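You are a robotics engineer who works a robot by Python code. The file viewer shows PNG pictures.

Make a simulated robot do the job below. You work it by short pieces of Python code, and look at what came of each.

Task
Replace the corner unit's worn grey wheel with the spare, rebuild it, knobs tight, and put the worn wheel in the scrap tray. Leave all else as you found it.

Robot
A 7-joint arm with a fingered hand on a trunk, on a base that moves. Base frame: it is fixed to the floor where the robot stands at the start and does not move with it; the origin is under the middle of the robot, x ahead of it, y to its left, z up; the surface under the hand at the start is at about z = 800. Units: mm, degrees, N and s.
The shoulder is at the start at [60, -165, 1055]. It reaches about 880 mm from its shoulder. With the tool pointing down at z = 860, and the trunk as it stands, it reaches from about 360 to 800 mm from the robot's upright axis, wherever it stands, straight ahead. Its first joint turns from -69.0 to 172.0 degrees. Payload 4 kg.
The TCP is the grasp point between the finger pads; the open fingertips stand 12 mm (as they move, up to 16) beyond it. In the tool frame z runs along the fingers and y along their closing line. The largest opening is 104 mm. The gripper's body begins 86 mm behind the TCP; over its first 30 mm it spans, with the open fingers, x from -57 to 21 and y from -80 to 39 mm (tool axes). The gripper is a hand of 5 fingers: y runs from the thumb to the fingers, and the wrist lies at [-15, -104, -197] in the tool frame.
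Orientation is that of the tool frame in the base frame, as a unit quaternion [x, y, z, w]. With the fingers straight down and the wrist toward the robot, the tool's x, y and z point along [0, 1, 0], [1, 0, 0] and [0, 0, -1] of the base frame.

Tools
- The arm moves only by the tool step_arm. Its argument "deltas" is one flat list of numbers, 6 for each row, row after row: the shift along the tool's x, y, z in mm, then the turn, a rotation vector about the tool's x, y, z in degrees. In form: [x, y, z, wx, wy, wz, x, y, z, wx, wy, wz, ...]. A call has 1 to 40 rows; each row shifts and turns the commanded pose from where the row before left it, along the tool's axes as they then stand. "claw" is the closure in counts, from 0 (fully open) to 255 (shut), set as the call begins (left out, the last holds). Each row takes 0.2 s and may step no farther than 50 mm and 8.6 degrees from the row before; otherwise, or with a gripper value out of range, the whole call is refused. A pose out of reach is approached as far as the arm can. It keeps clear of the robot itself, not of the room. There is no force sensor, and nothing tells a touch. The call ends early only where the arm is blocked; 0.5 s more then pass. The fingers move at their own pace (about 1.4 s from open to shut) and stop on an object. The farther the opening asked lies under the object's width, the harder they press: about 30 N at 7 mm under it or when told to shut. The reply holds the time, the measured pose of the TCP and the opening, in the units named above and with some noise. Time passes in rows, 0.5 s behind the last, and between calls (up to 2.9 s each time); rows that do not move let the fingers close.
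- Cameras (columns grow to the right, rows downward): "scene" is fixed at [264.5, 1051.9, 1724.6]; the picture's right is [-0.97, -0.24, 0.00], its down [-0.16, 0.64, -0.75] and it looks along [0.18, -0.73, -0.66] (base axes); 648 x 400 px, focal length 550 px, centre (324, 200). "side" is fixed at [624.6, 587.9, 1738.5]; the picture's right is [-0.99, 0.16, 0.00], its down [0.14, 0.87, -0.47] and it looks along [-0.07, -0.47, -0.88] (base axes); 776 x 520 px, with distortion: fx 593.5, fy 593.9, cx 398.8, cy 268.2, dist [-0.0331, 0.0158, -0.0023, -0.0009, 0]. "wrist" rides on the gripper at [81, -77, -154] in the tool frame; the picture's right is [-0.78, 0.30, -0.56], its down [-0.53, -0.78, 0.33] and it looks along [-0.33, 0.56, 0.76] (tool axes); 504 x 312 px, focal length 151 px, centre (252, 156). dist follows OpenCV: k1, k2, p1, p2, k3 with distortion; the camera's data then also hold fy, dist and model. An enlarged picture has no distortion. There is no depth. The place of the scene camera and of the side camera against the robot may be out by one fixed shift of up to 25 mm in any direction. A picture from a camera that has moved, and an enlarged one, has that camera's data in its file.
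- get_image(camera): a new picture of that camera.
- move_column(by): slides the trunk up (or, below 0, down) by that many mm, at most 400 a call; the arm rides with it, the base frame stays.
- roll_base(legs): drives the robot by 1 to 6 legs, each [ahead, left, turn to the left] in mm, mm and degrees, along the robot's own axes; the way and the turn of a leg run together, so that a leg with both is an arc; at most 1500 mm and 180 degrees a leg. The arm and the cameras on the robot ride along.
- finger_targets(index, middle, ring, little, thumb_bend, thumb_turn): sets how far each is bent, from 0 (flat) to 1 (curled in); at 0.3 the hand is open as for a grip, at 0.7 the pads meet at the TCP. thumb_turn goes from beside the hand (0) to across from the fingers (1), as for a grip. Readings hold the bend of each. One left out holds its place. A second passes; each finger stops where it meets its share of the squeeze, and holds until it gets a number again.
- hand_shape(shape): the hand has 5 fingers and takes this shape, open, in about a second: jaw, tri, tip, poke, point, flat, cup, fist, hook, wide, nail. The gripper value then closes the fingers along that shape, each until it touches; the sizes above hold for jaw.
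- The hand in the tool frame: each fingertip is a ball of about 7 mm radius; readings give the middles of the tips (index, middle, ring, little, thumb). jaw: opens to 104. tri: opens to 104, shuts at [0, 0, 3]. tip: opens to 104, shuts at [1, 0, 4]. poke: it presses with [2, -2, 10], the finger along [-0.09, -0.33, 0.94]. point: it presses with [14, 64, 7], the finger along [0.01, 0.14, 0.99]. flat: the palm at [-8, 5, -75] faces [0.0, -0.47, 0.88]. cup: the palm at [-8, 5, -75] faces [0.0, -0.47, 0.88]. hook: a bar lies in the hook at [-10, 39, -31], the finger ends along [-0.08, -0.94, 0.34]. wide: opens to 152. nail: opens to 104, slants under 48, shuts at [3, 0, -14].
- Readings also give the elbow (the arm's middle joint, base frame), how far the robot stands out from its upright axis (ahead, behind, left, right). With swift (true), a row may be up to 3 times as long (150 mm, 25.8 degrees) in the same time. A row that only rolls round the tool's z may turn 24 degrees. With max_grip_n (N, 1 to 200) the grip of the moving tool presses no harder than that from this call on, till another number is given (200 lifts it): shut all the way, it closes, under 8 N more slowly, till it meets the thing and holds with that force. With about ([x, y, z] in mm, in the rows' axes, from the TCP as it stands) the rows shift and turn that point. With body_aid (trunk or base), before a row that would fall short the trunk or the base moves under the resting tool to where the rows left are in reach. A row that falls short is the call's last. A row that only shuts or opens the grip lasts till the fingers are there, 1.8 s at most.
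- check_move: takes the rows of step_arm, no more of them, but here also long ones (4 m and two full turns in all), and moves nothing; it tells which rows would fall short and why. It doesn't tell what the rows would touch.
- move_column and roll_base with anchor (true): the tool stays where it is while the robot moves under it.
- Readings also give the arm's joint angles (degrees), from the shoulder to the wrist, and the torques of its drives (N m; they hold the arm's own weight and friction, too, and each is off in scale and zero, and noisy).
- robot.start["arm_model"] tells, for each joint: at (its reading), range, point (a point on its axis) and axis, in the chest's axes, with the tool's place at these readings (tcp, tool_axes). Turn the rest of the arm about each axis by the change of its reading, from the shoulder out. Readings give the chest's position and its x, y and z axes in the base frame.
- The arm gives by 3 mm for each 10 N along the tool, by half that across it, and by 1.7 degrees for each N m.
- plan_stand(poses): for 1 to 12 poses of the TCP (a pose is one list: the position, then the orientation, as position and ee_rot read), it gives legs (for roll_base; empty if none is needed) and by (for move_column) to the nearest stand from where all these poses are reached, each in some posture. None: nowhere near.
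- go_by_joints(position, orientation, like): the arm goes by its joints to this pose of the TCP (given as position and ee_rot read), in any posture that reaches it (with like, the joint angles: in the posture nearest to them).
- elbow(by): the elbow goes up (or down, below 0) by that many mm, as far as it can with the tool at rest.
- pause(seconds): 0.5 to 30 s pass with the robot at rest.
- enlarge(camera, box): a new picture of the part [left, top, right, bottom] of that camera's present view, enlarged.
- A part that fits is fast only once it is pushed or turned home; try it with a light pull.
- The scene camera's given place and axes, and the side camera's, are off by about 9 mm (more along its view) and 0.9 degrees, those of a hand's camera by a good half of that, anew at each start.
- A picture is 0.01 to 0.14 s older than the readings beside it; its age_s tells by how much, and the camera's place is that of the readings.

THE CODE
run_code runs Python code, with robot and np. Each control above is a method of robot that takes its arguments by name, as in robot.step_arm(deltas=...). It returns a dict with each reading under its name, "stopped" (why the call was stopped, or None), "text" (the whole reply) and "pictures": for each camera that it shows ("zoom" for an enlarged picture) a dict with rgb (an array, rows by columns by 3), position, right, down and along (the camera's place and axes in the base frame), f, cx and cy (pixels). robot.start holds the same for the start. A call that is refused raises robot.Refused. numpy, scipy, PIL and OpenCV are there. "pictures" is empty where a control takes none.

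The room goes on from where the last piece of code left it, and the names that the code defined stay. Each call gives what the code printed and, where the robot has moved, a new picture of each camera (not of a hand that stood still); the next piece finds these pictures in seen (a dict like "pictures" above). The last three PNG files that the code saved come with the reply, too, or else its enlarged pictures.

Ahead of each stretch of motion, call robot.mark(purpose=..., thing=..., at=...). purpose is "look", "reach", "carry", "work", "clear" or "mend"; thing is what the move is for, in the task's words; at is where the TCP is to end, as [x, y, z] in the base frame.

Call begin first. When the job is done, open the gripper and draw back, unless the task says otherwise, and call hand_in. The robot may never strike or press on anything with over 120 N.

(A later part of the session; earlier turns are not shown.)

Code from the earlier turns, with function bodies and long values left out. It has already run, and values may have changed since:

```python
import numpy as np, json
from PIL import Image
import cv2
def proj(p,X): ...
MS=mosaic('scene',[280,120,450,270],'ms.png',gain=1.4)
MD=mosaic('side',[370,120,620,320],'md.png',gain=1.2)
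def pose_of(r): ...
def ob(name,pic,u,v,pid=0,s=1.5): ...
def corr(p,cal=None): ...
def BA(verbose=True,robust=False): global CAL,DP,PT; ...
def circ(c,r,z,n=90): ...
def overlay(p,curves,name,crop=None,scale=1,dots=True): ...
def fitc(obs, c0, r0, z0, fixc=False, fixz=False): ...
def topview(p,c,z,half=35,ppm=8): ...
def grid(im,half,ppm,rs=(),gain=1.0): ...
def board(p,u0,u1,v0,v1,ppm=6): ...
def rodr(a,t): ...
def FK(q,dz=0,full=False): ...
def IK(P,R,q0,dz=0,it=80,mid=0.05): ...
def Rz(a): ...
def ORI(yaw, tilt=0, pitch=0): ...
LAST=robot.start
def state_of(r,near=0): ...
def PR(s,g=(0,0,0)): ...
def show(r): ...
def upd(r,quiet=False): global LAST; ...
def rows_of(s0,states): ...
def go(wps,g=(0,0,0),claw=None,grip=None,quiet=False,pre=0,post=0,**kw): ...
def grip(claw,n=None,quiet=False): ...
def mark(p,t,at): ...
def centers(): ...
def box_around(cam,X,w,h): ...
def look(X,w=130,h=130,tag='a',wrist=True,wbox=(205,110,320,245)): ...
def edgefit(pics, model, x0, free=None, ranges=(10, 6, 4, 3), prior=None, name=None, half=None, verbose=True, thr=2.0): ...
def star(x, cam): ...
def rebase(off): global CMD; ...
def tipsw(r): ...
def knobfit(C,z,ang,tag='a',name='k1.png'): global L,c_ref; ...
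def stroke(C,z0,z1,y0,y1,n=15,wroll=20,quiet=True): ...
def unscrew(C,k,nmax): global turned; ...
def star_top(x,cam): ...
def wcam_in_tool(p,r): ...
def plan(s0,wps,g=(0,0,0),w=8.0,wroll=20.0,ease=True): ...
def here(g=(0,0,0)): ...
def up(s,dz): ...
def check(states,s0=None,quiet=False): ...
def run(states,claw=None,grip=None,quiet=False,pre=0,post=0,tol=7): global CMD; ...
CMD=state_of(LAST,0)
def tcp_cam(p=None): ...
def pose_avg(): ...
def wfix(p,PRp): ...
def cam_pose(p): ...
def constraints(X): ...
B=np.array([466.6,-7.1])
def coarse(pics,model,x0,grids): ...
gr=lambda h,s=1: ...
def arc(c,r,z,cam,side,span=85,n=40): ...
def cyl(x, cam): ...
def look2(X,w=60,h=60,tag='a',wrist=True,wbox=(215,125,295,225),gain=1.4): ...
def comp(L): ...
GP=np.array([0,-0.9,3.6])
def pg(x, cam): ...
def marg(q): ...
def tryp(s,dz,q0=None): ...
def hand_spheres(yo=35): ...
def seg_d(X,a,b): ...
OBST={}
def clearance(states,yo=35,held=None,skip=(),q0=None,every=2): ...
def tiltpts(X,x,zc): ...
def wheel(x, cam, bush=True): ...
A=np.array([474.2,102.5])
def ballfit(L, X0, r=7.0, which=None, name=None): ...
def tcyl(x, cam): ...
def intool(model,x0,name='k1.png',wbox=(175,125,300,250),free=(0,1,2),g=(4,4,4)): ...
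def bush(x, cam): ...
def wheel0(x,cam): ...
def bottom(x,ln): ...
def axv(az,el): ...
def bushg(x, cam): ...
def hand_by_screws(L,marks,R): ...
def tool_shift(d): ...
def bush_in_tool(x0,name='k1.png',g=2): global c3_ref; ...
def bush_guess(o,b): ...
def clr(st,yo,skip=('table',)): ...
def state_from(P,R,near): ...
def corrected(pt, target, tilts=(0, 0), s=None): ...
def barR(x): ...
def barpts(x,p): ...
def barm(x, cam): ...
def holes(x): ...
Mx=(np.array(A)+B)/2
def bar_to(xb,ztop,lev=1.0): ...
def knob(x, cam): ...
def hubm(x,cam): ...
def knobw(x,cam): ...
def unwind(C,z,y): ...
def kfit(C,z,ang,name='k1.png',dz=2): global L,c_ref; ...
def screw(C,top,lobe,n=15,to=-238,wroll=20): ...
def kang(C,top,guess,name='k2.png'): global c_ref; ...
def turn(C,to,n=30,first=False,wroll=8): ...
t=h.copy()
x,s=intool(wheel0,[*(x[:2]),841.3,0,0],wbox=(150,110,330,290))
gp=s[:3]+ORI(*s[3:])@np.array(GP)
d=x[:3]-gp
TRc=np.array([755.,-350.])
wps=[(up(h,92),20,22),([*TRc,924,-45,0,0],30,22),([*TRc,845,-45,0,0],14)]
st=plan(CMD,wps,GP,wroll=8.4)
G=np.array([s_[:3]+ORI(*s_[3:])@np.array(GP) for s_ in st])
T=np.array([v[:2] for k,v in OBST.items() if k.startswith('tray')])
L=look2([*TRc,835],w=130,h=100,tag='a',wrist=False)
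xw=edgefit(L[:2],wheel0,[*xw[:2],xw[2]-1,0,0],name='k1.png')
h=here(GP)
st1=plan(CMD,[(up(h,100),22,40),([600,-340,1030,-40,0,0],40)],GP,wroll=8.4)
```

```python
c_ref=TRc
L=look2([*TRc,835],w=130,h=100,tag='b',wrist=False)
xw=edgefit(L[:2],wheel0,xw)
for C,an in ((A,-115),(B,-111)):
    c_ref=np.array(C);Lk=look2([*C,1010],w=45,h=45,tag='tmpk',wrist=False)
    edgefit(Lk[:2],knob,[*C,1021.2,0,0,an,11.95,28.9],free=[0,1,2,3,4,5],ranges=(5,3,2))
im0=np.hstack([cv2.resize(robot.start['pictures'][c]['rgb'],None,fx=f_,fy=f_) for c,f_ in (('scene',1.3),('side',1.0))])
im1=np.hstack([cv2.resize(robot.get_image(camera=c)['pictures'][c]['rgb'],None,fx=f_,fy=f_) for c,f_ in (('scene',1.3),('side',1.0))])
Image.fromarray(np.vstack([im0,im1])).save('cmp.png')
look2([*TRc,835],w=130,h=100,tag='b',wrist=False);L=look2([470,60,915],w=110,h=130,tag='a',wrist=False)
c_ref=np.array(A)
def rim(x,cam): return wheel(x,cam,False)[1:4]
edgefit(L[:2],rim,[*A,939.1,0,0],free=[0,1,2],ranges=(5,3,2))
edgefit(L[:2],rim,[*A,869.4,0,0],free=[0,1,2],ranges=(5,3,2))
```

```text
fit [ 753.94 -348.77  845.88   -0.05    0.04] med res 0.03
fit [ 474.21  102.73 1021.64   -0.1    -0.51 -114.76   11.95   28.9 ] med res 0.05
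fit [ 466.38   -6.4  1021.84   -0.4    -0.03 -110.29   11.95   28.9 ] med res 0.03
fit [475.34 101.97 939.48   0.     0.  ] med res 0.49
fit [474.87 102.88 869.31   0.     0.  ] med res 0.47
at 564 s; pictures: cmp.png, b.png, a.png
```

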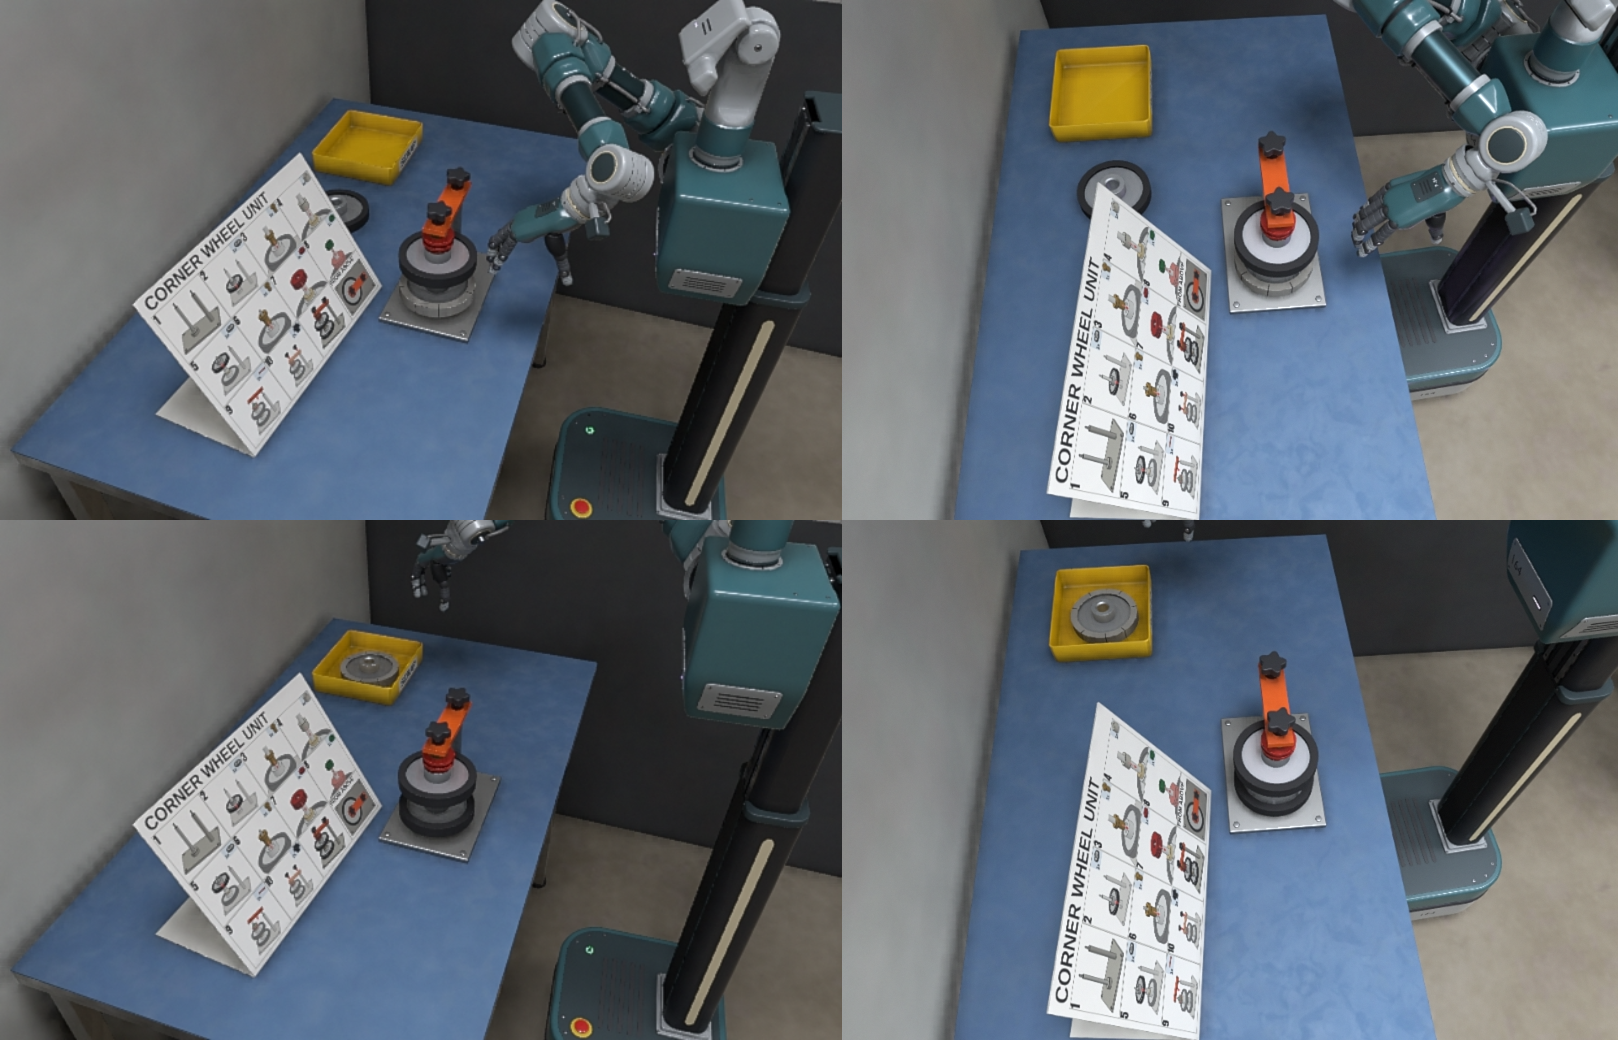

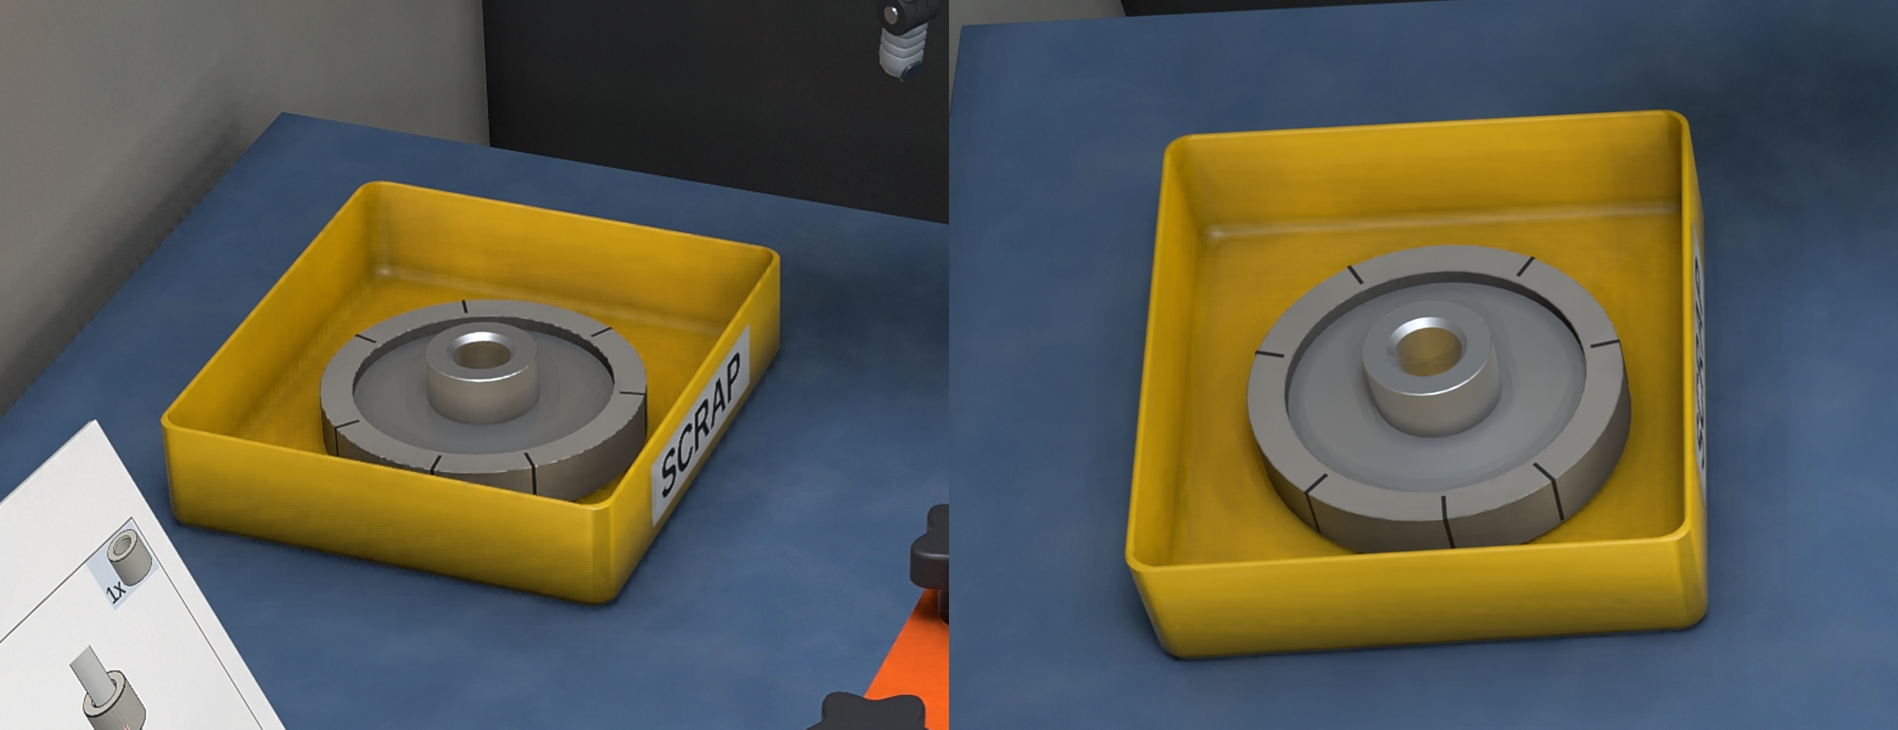

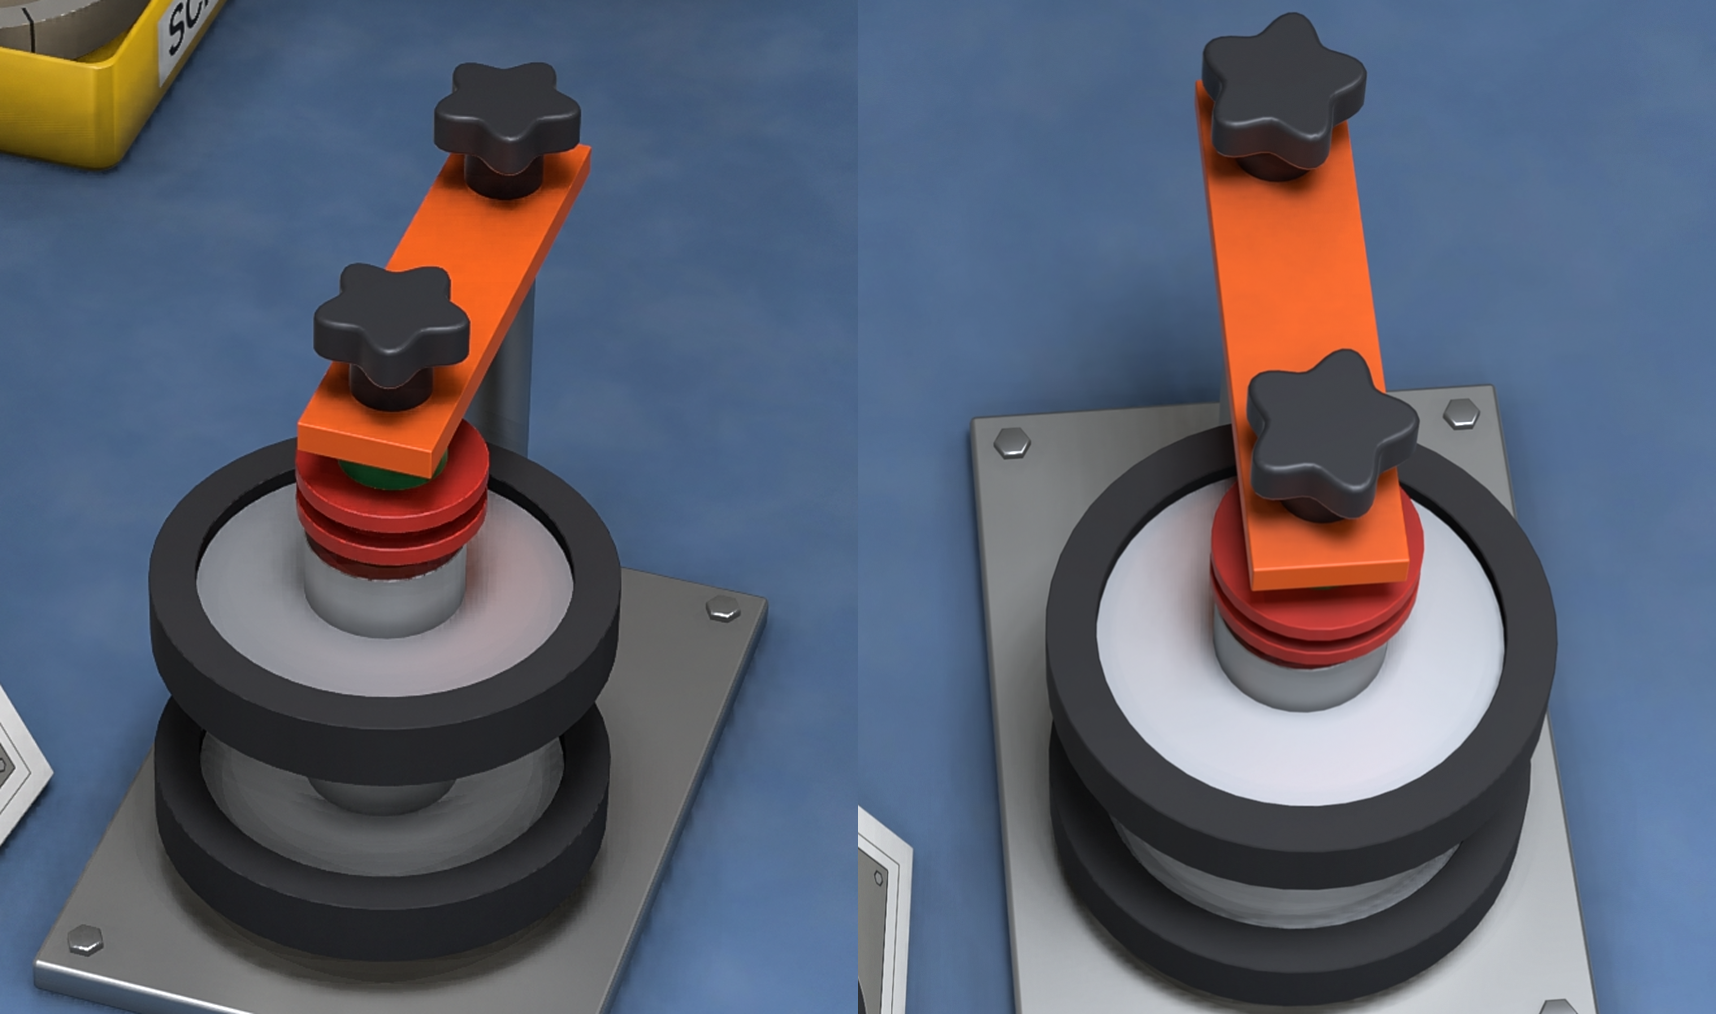

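```python
found=[]
def walk(o,name,d=0):
    if isinstance(o,dict):
        if 'rgb' in o and 'position' in o:
            found.append((name,o));return
        if d<3:
            for k,v in list(o.items())[:60]: walk(v,f'{name}[{k!r}]',d+1)
    elif isinstance(o,(list,tuple)) and d<3:
        for i,v in enumerate(o[:30]): walk(v,f'{name}[{i}]',d+1)
for k,v in list(globals().items()):
    if k not in ('found','LOG','__builtins__'): walk(v,k)
for n,p in found:
    try:
        uv=proj(p,np.array([[*A,1021],[*B,1021]]));h_,w_=p['rgb'].shape[:2]
        ins=[bool(0<u<w_ and 0<v<h_) for u,v in uv]
        if any(ins) and p['f']>1500: print(n,p['rgb'].shape,round(p['f']),np.round(p['position']),ins)
    except Exception as e: pass
```

```text
za (400, 648, 3) 1516 [ 264. 1052. 1725.] [True, True]
zb (519, 776, 3) 1540 [ 625.  588. 1738.] [True, True]
MS (900, 1020, 3) 3297 [ 264. 1052. 1725.] [True, True]
MD (1200, 1500, 3) 3561 [ 625.  588. 1738.] [True, True]
MS2 (810, 1500, 3) 3297 [ 264. 1052. 1725.] [True, True]
OBS[0][1] (900, 1020, 3) 3297 [ 264. 1052. 1725.] [True, True]
OBS[1][1] (1200, 1500, 3) 3561 [ 625.  588. 1738.] [True, True]
OBS[2][1] (900, 1020, 3) 3297 [ 264. 1052. 1725.] [True, True]
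OBS[3][1] (1200, 1500, 3) 3561 [ 625.  588. 1738.] [True, True]
OBS[4][1] (900, 1020, 3) 3297 [ 264. 1052. 1725.] [True, True]
OBS[5][1] (1200, 1500, 3) 3561 [ 625.  588. 1738.] [True, True]
OBS[6][1] (900, 1020, 3) 3297 [ 264. 1052. 1725.] [True, True]
OBS[7][1] (1200, 1500, 3) 3561 [ 625.  588. 1738.] [True, True]
OBS[8][1] (900, 1020, 3) 3297 [ 264. 1052. 1725.] [True, True]
OBS[9][1] (1200, 1500, 3) 3561 [ 625.  588. 1738.] [True, True]
OBS[10][1] (900, 1020, 3) 3297 [ 264. 1052. 1725.] [True, True]
OBS[11][1] (1200, 1500, 3) 3561 [ 625.  588. 1738.] [True, True]
OBS[12][1] (900, 1020, 3) 3297 [ 264. 1052. 1725.] [True, True]
OBS[13][1] (1200, 1500, 3) 3561 [ 625.  588. 1738.] [True, True]
OBS[14][1] (900, 1020, 3) 3297 [ 264. 1052. 1725.] [True, True]
OBS[15][1] (1200, 1500, 3) 3561 [ 625.  588. 1738.] [True, True]
OBS[16][1] (900, 1020, 3) 3297 [ 264. 1052. 1725.] [True, True]
OBS[17][1] (1200, 1500, 3) 3561 [ 625.  588. 1738.] [True, True]
OBS[18][1] (900, 1020, 3) 3297 [ 264. 1052. 1725.] [True, True]
OBS[19][1] (1200, 1500, 3) 3561 [ 625.  588. 1738.] [True, True]
OBS[20][1] (900, 1020, 3) 3297 [ 264. 1052. 1725.] [True, True]
OBS[21][1] (1200, 1500, 3) 3561 [ 625.  588. 1738.] [True, True]
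OBS[22][1] (900, 1020, 3) 3297 [ 264. 1052. 1725.] [True, True]
OBS[23][1] (1200, 1500, 3) 3561 [ 625.  588. 1738.] [True, True]
OBS[24][1] (900, 1020, 3) 3297 [ 264. 1052. 1725.] [True, True]
OBS[25][1] (1200, 1500, 3) 3561 [ 625.  588. 1738.] [True, True]
OBS[26][1] (900, 1020, 3) 3297 [ 264. 1052. 1725.] [True, True]
OBS[27][1] (1200, 1500, 3) 3561 [ 625.  588. 1738.] [True, True]
OBS[28][1] (900, 1020, 3) 3297 [ 264. 1052. 1725.] [True, True]
OBS[29][1] (1200, 1500, 3) 3561 [ 625.  588. 1738.] [True, True]
L2[0] (960, 1020, 3) 3297 [ 264. 1052. 1725.] [True, True]
L2[1] (1200, 1272, 3) 3561 [ 625.  588. 1738.] [True, True]
ps (960, 1020, 3) 3297 [ 264. 1052. 1725.] [True, True]
pd (1200, 1272, 3) 3561 [ 625.  588. 1738.] [True, True]
L[0] (780, 660, 3) 3297 [ 264. 1052. 1725.] [True, True]
L[1] (1014, 858, 3) 3561 [ 625.  588. 1738.] [True, True]
Lk[0] (270, 270, 3) 3297 [ 264. 1052. 1725.] [True, True]
Lk[1] (348, 348, 3) 3561 [ 625.  588. 1738.] [False, True]
SA[0] (240, 240, 3) 3297 [ 264. 1052. 1725.] [True, False]
SA[1] (312, 312, 3) 3561 [ 625.  588. 1738.] [True, False]
LA[0] (660, 360, 3) 3297 [ 264. 1052. 1725.] [True, False]
LA[1] (858, 468, 3) 3561 [ 625.  588. 1738.] [True, False]
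Lh[0] (330, 330, 3) 3297 [ 264. 1052. 1725.] [False, True]
at 564 s; pictures: none, as the robot has not moved
```

```python
for nm,pics,angs in (('start',[MS,MD],(-94,-94)),('now',L[:2],(-115,-110.5))):
    for C,an in zip((A,B),angs):
        c_ref=np.array(C)
        x1=edgefit(pics,knob,[*C,1021.2,0,0,an,11.95,28.9],free=[0,1,2,5],ranges=(5,3,2),verbose=False,name='k_%s.png'%nm)
        x2=edgefit(pics[:1],knob,[*C,1021.2,0,0,an,11.95,28.9],free=[0,2,5],ranges=(5,3,2),verbose=False)
        print(nm,np.round(C),'stereo',x1[[0,1,2,5]],'scene only',x2[[0,2,5]])
    bar_ref=[*Mx,991.5,-4,0,0,80,20,5]
    def bare(x,cam): return [c for i,c in enumerate(barm(x,cam)) if i not in (2,5)]
    xb=edgefit(pics,bare,bar_ref,free=[0,1,2,3],ranges=(5,3,2),verbose=False);print(nm,'bar',xb[:4])
```

```text
start [474. 102.] stereo [ 474.23  102.86 1021.85  -94.23] scene only [ 474.47 1021.47  -93.71]
start [467.  -7.] stereo [ 466.42   -6.55 1021.86  -94.12] scene only [ 466.62 1021.43  -93.73]
start bar [470.23  48.47 991.78  -4.15]
now [474. 102.] stereo [ 474.29  102.76 1021.69 -115.08] scene only [ 474.45 1021.42 -115.21]
now [467.  -7.] stereo [ 466.44   -6.36 1021.94 -110.29] scene only [ 466.71 1021.37 -110.46]
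now bar [470.02  47.93 991.57  -4.36]
at 564 s; pictures: k_start.png, k_now.png
```

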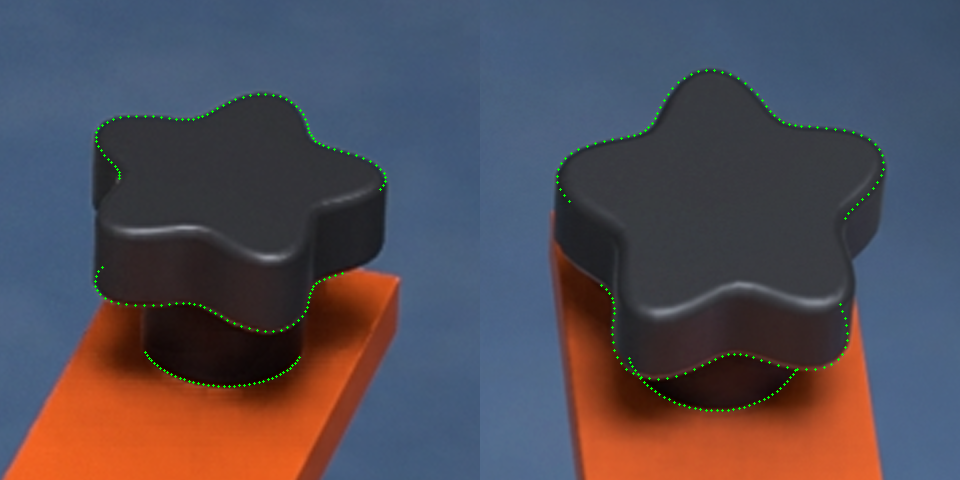

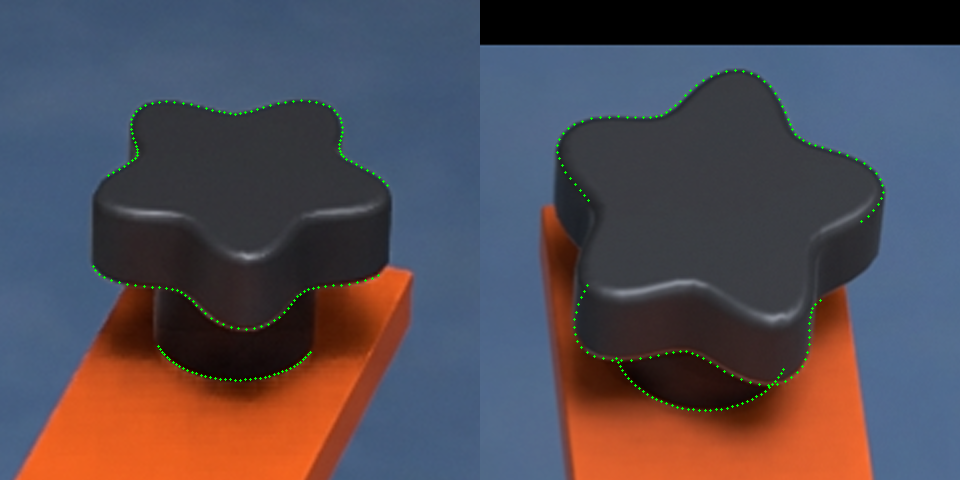

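Request:
hand_in()

```text
Handed in.
```

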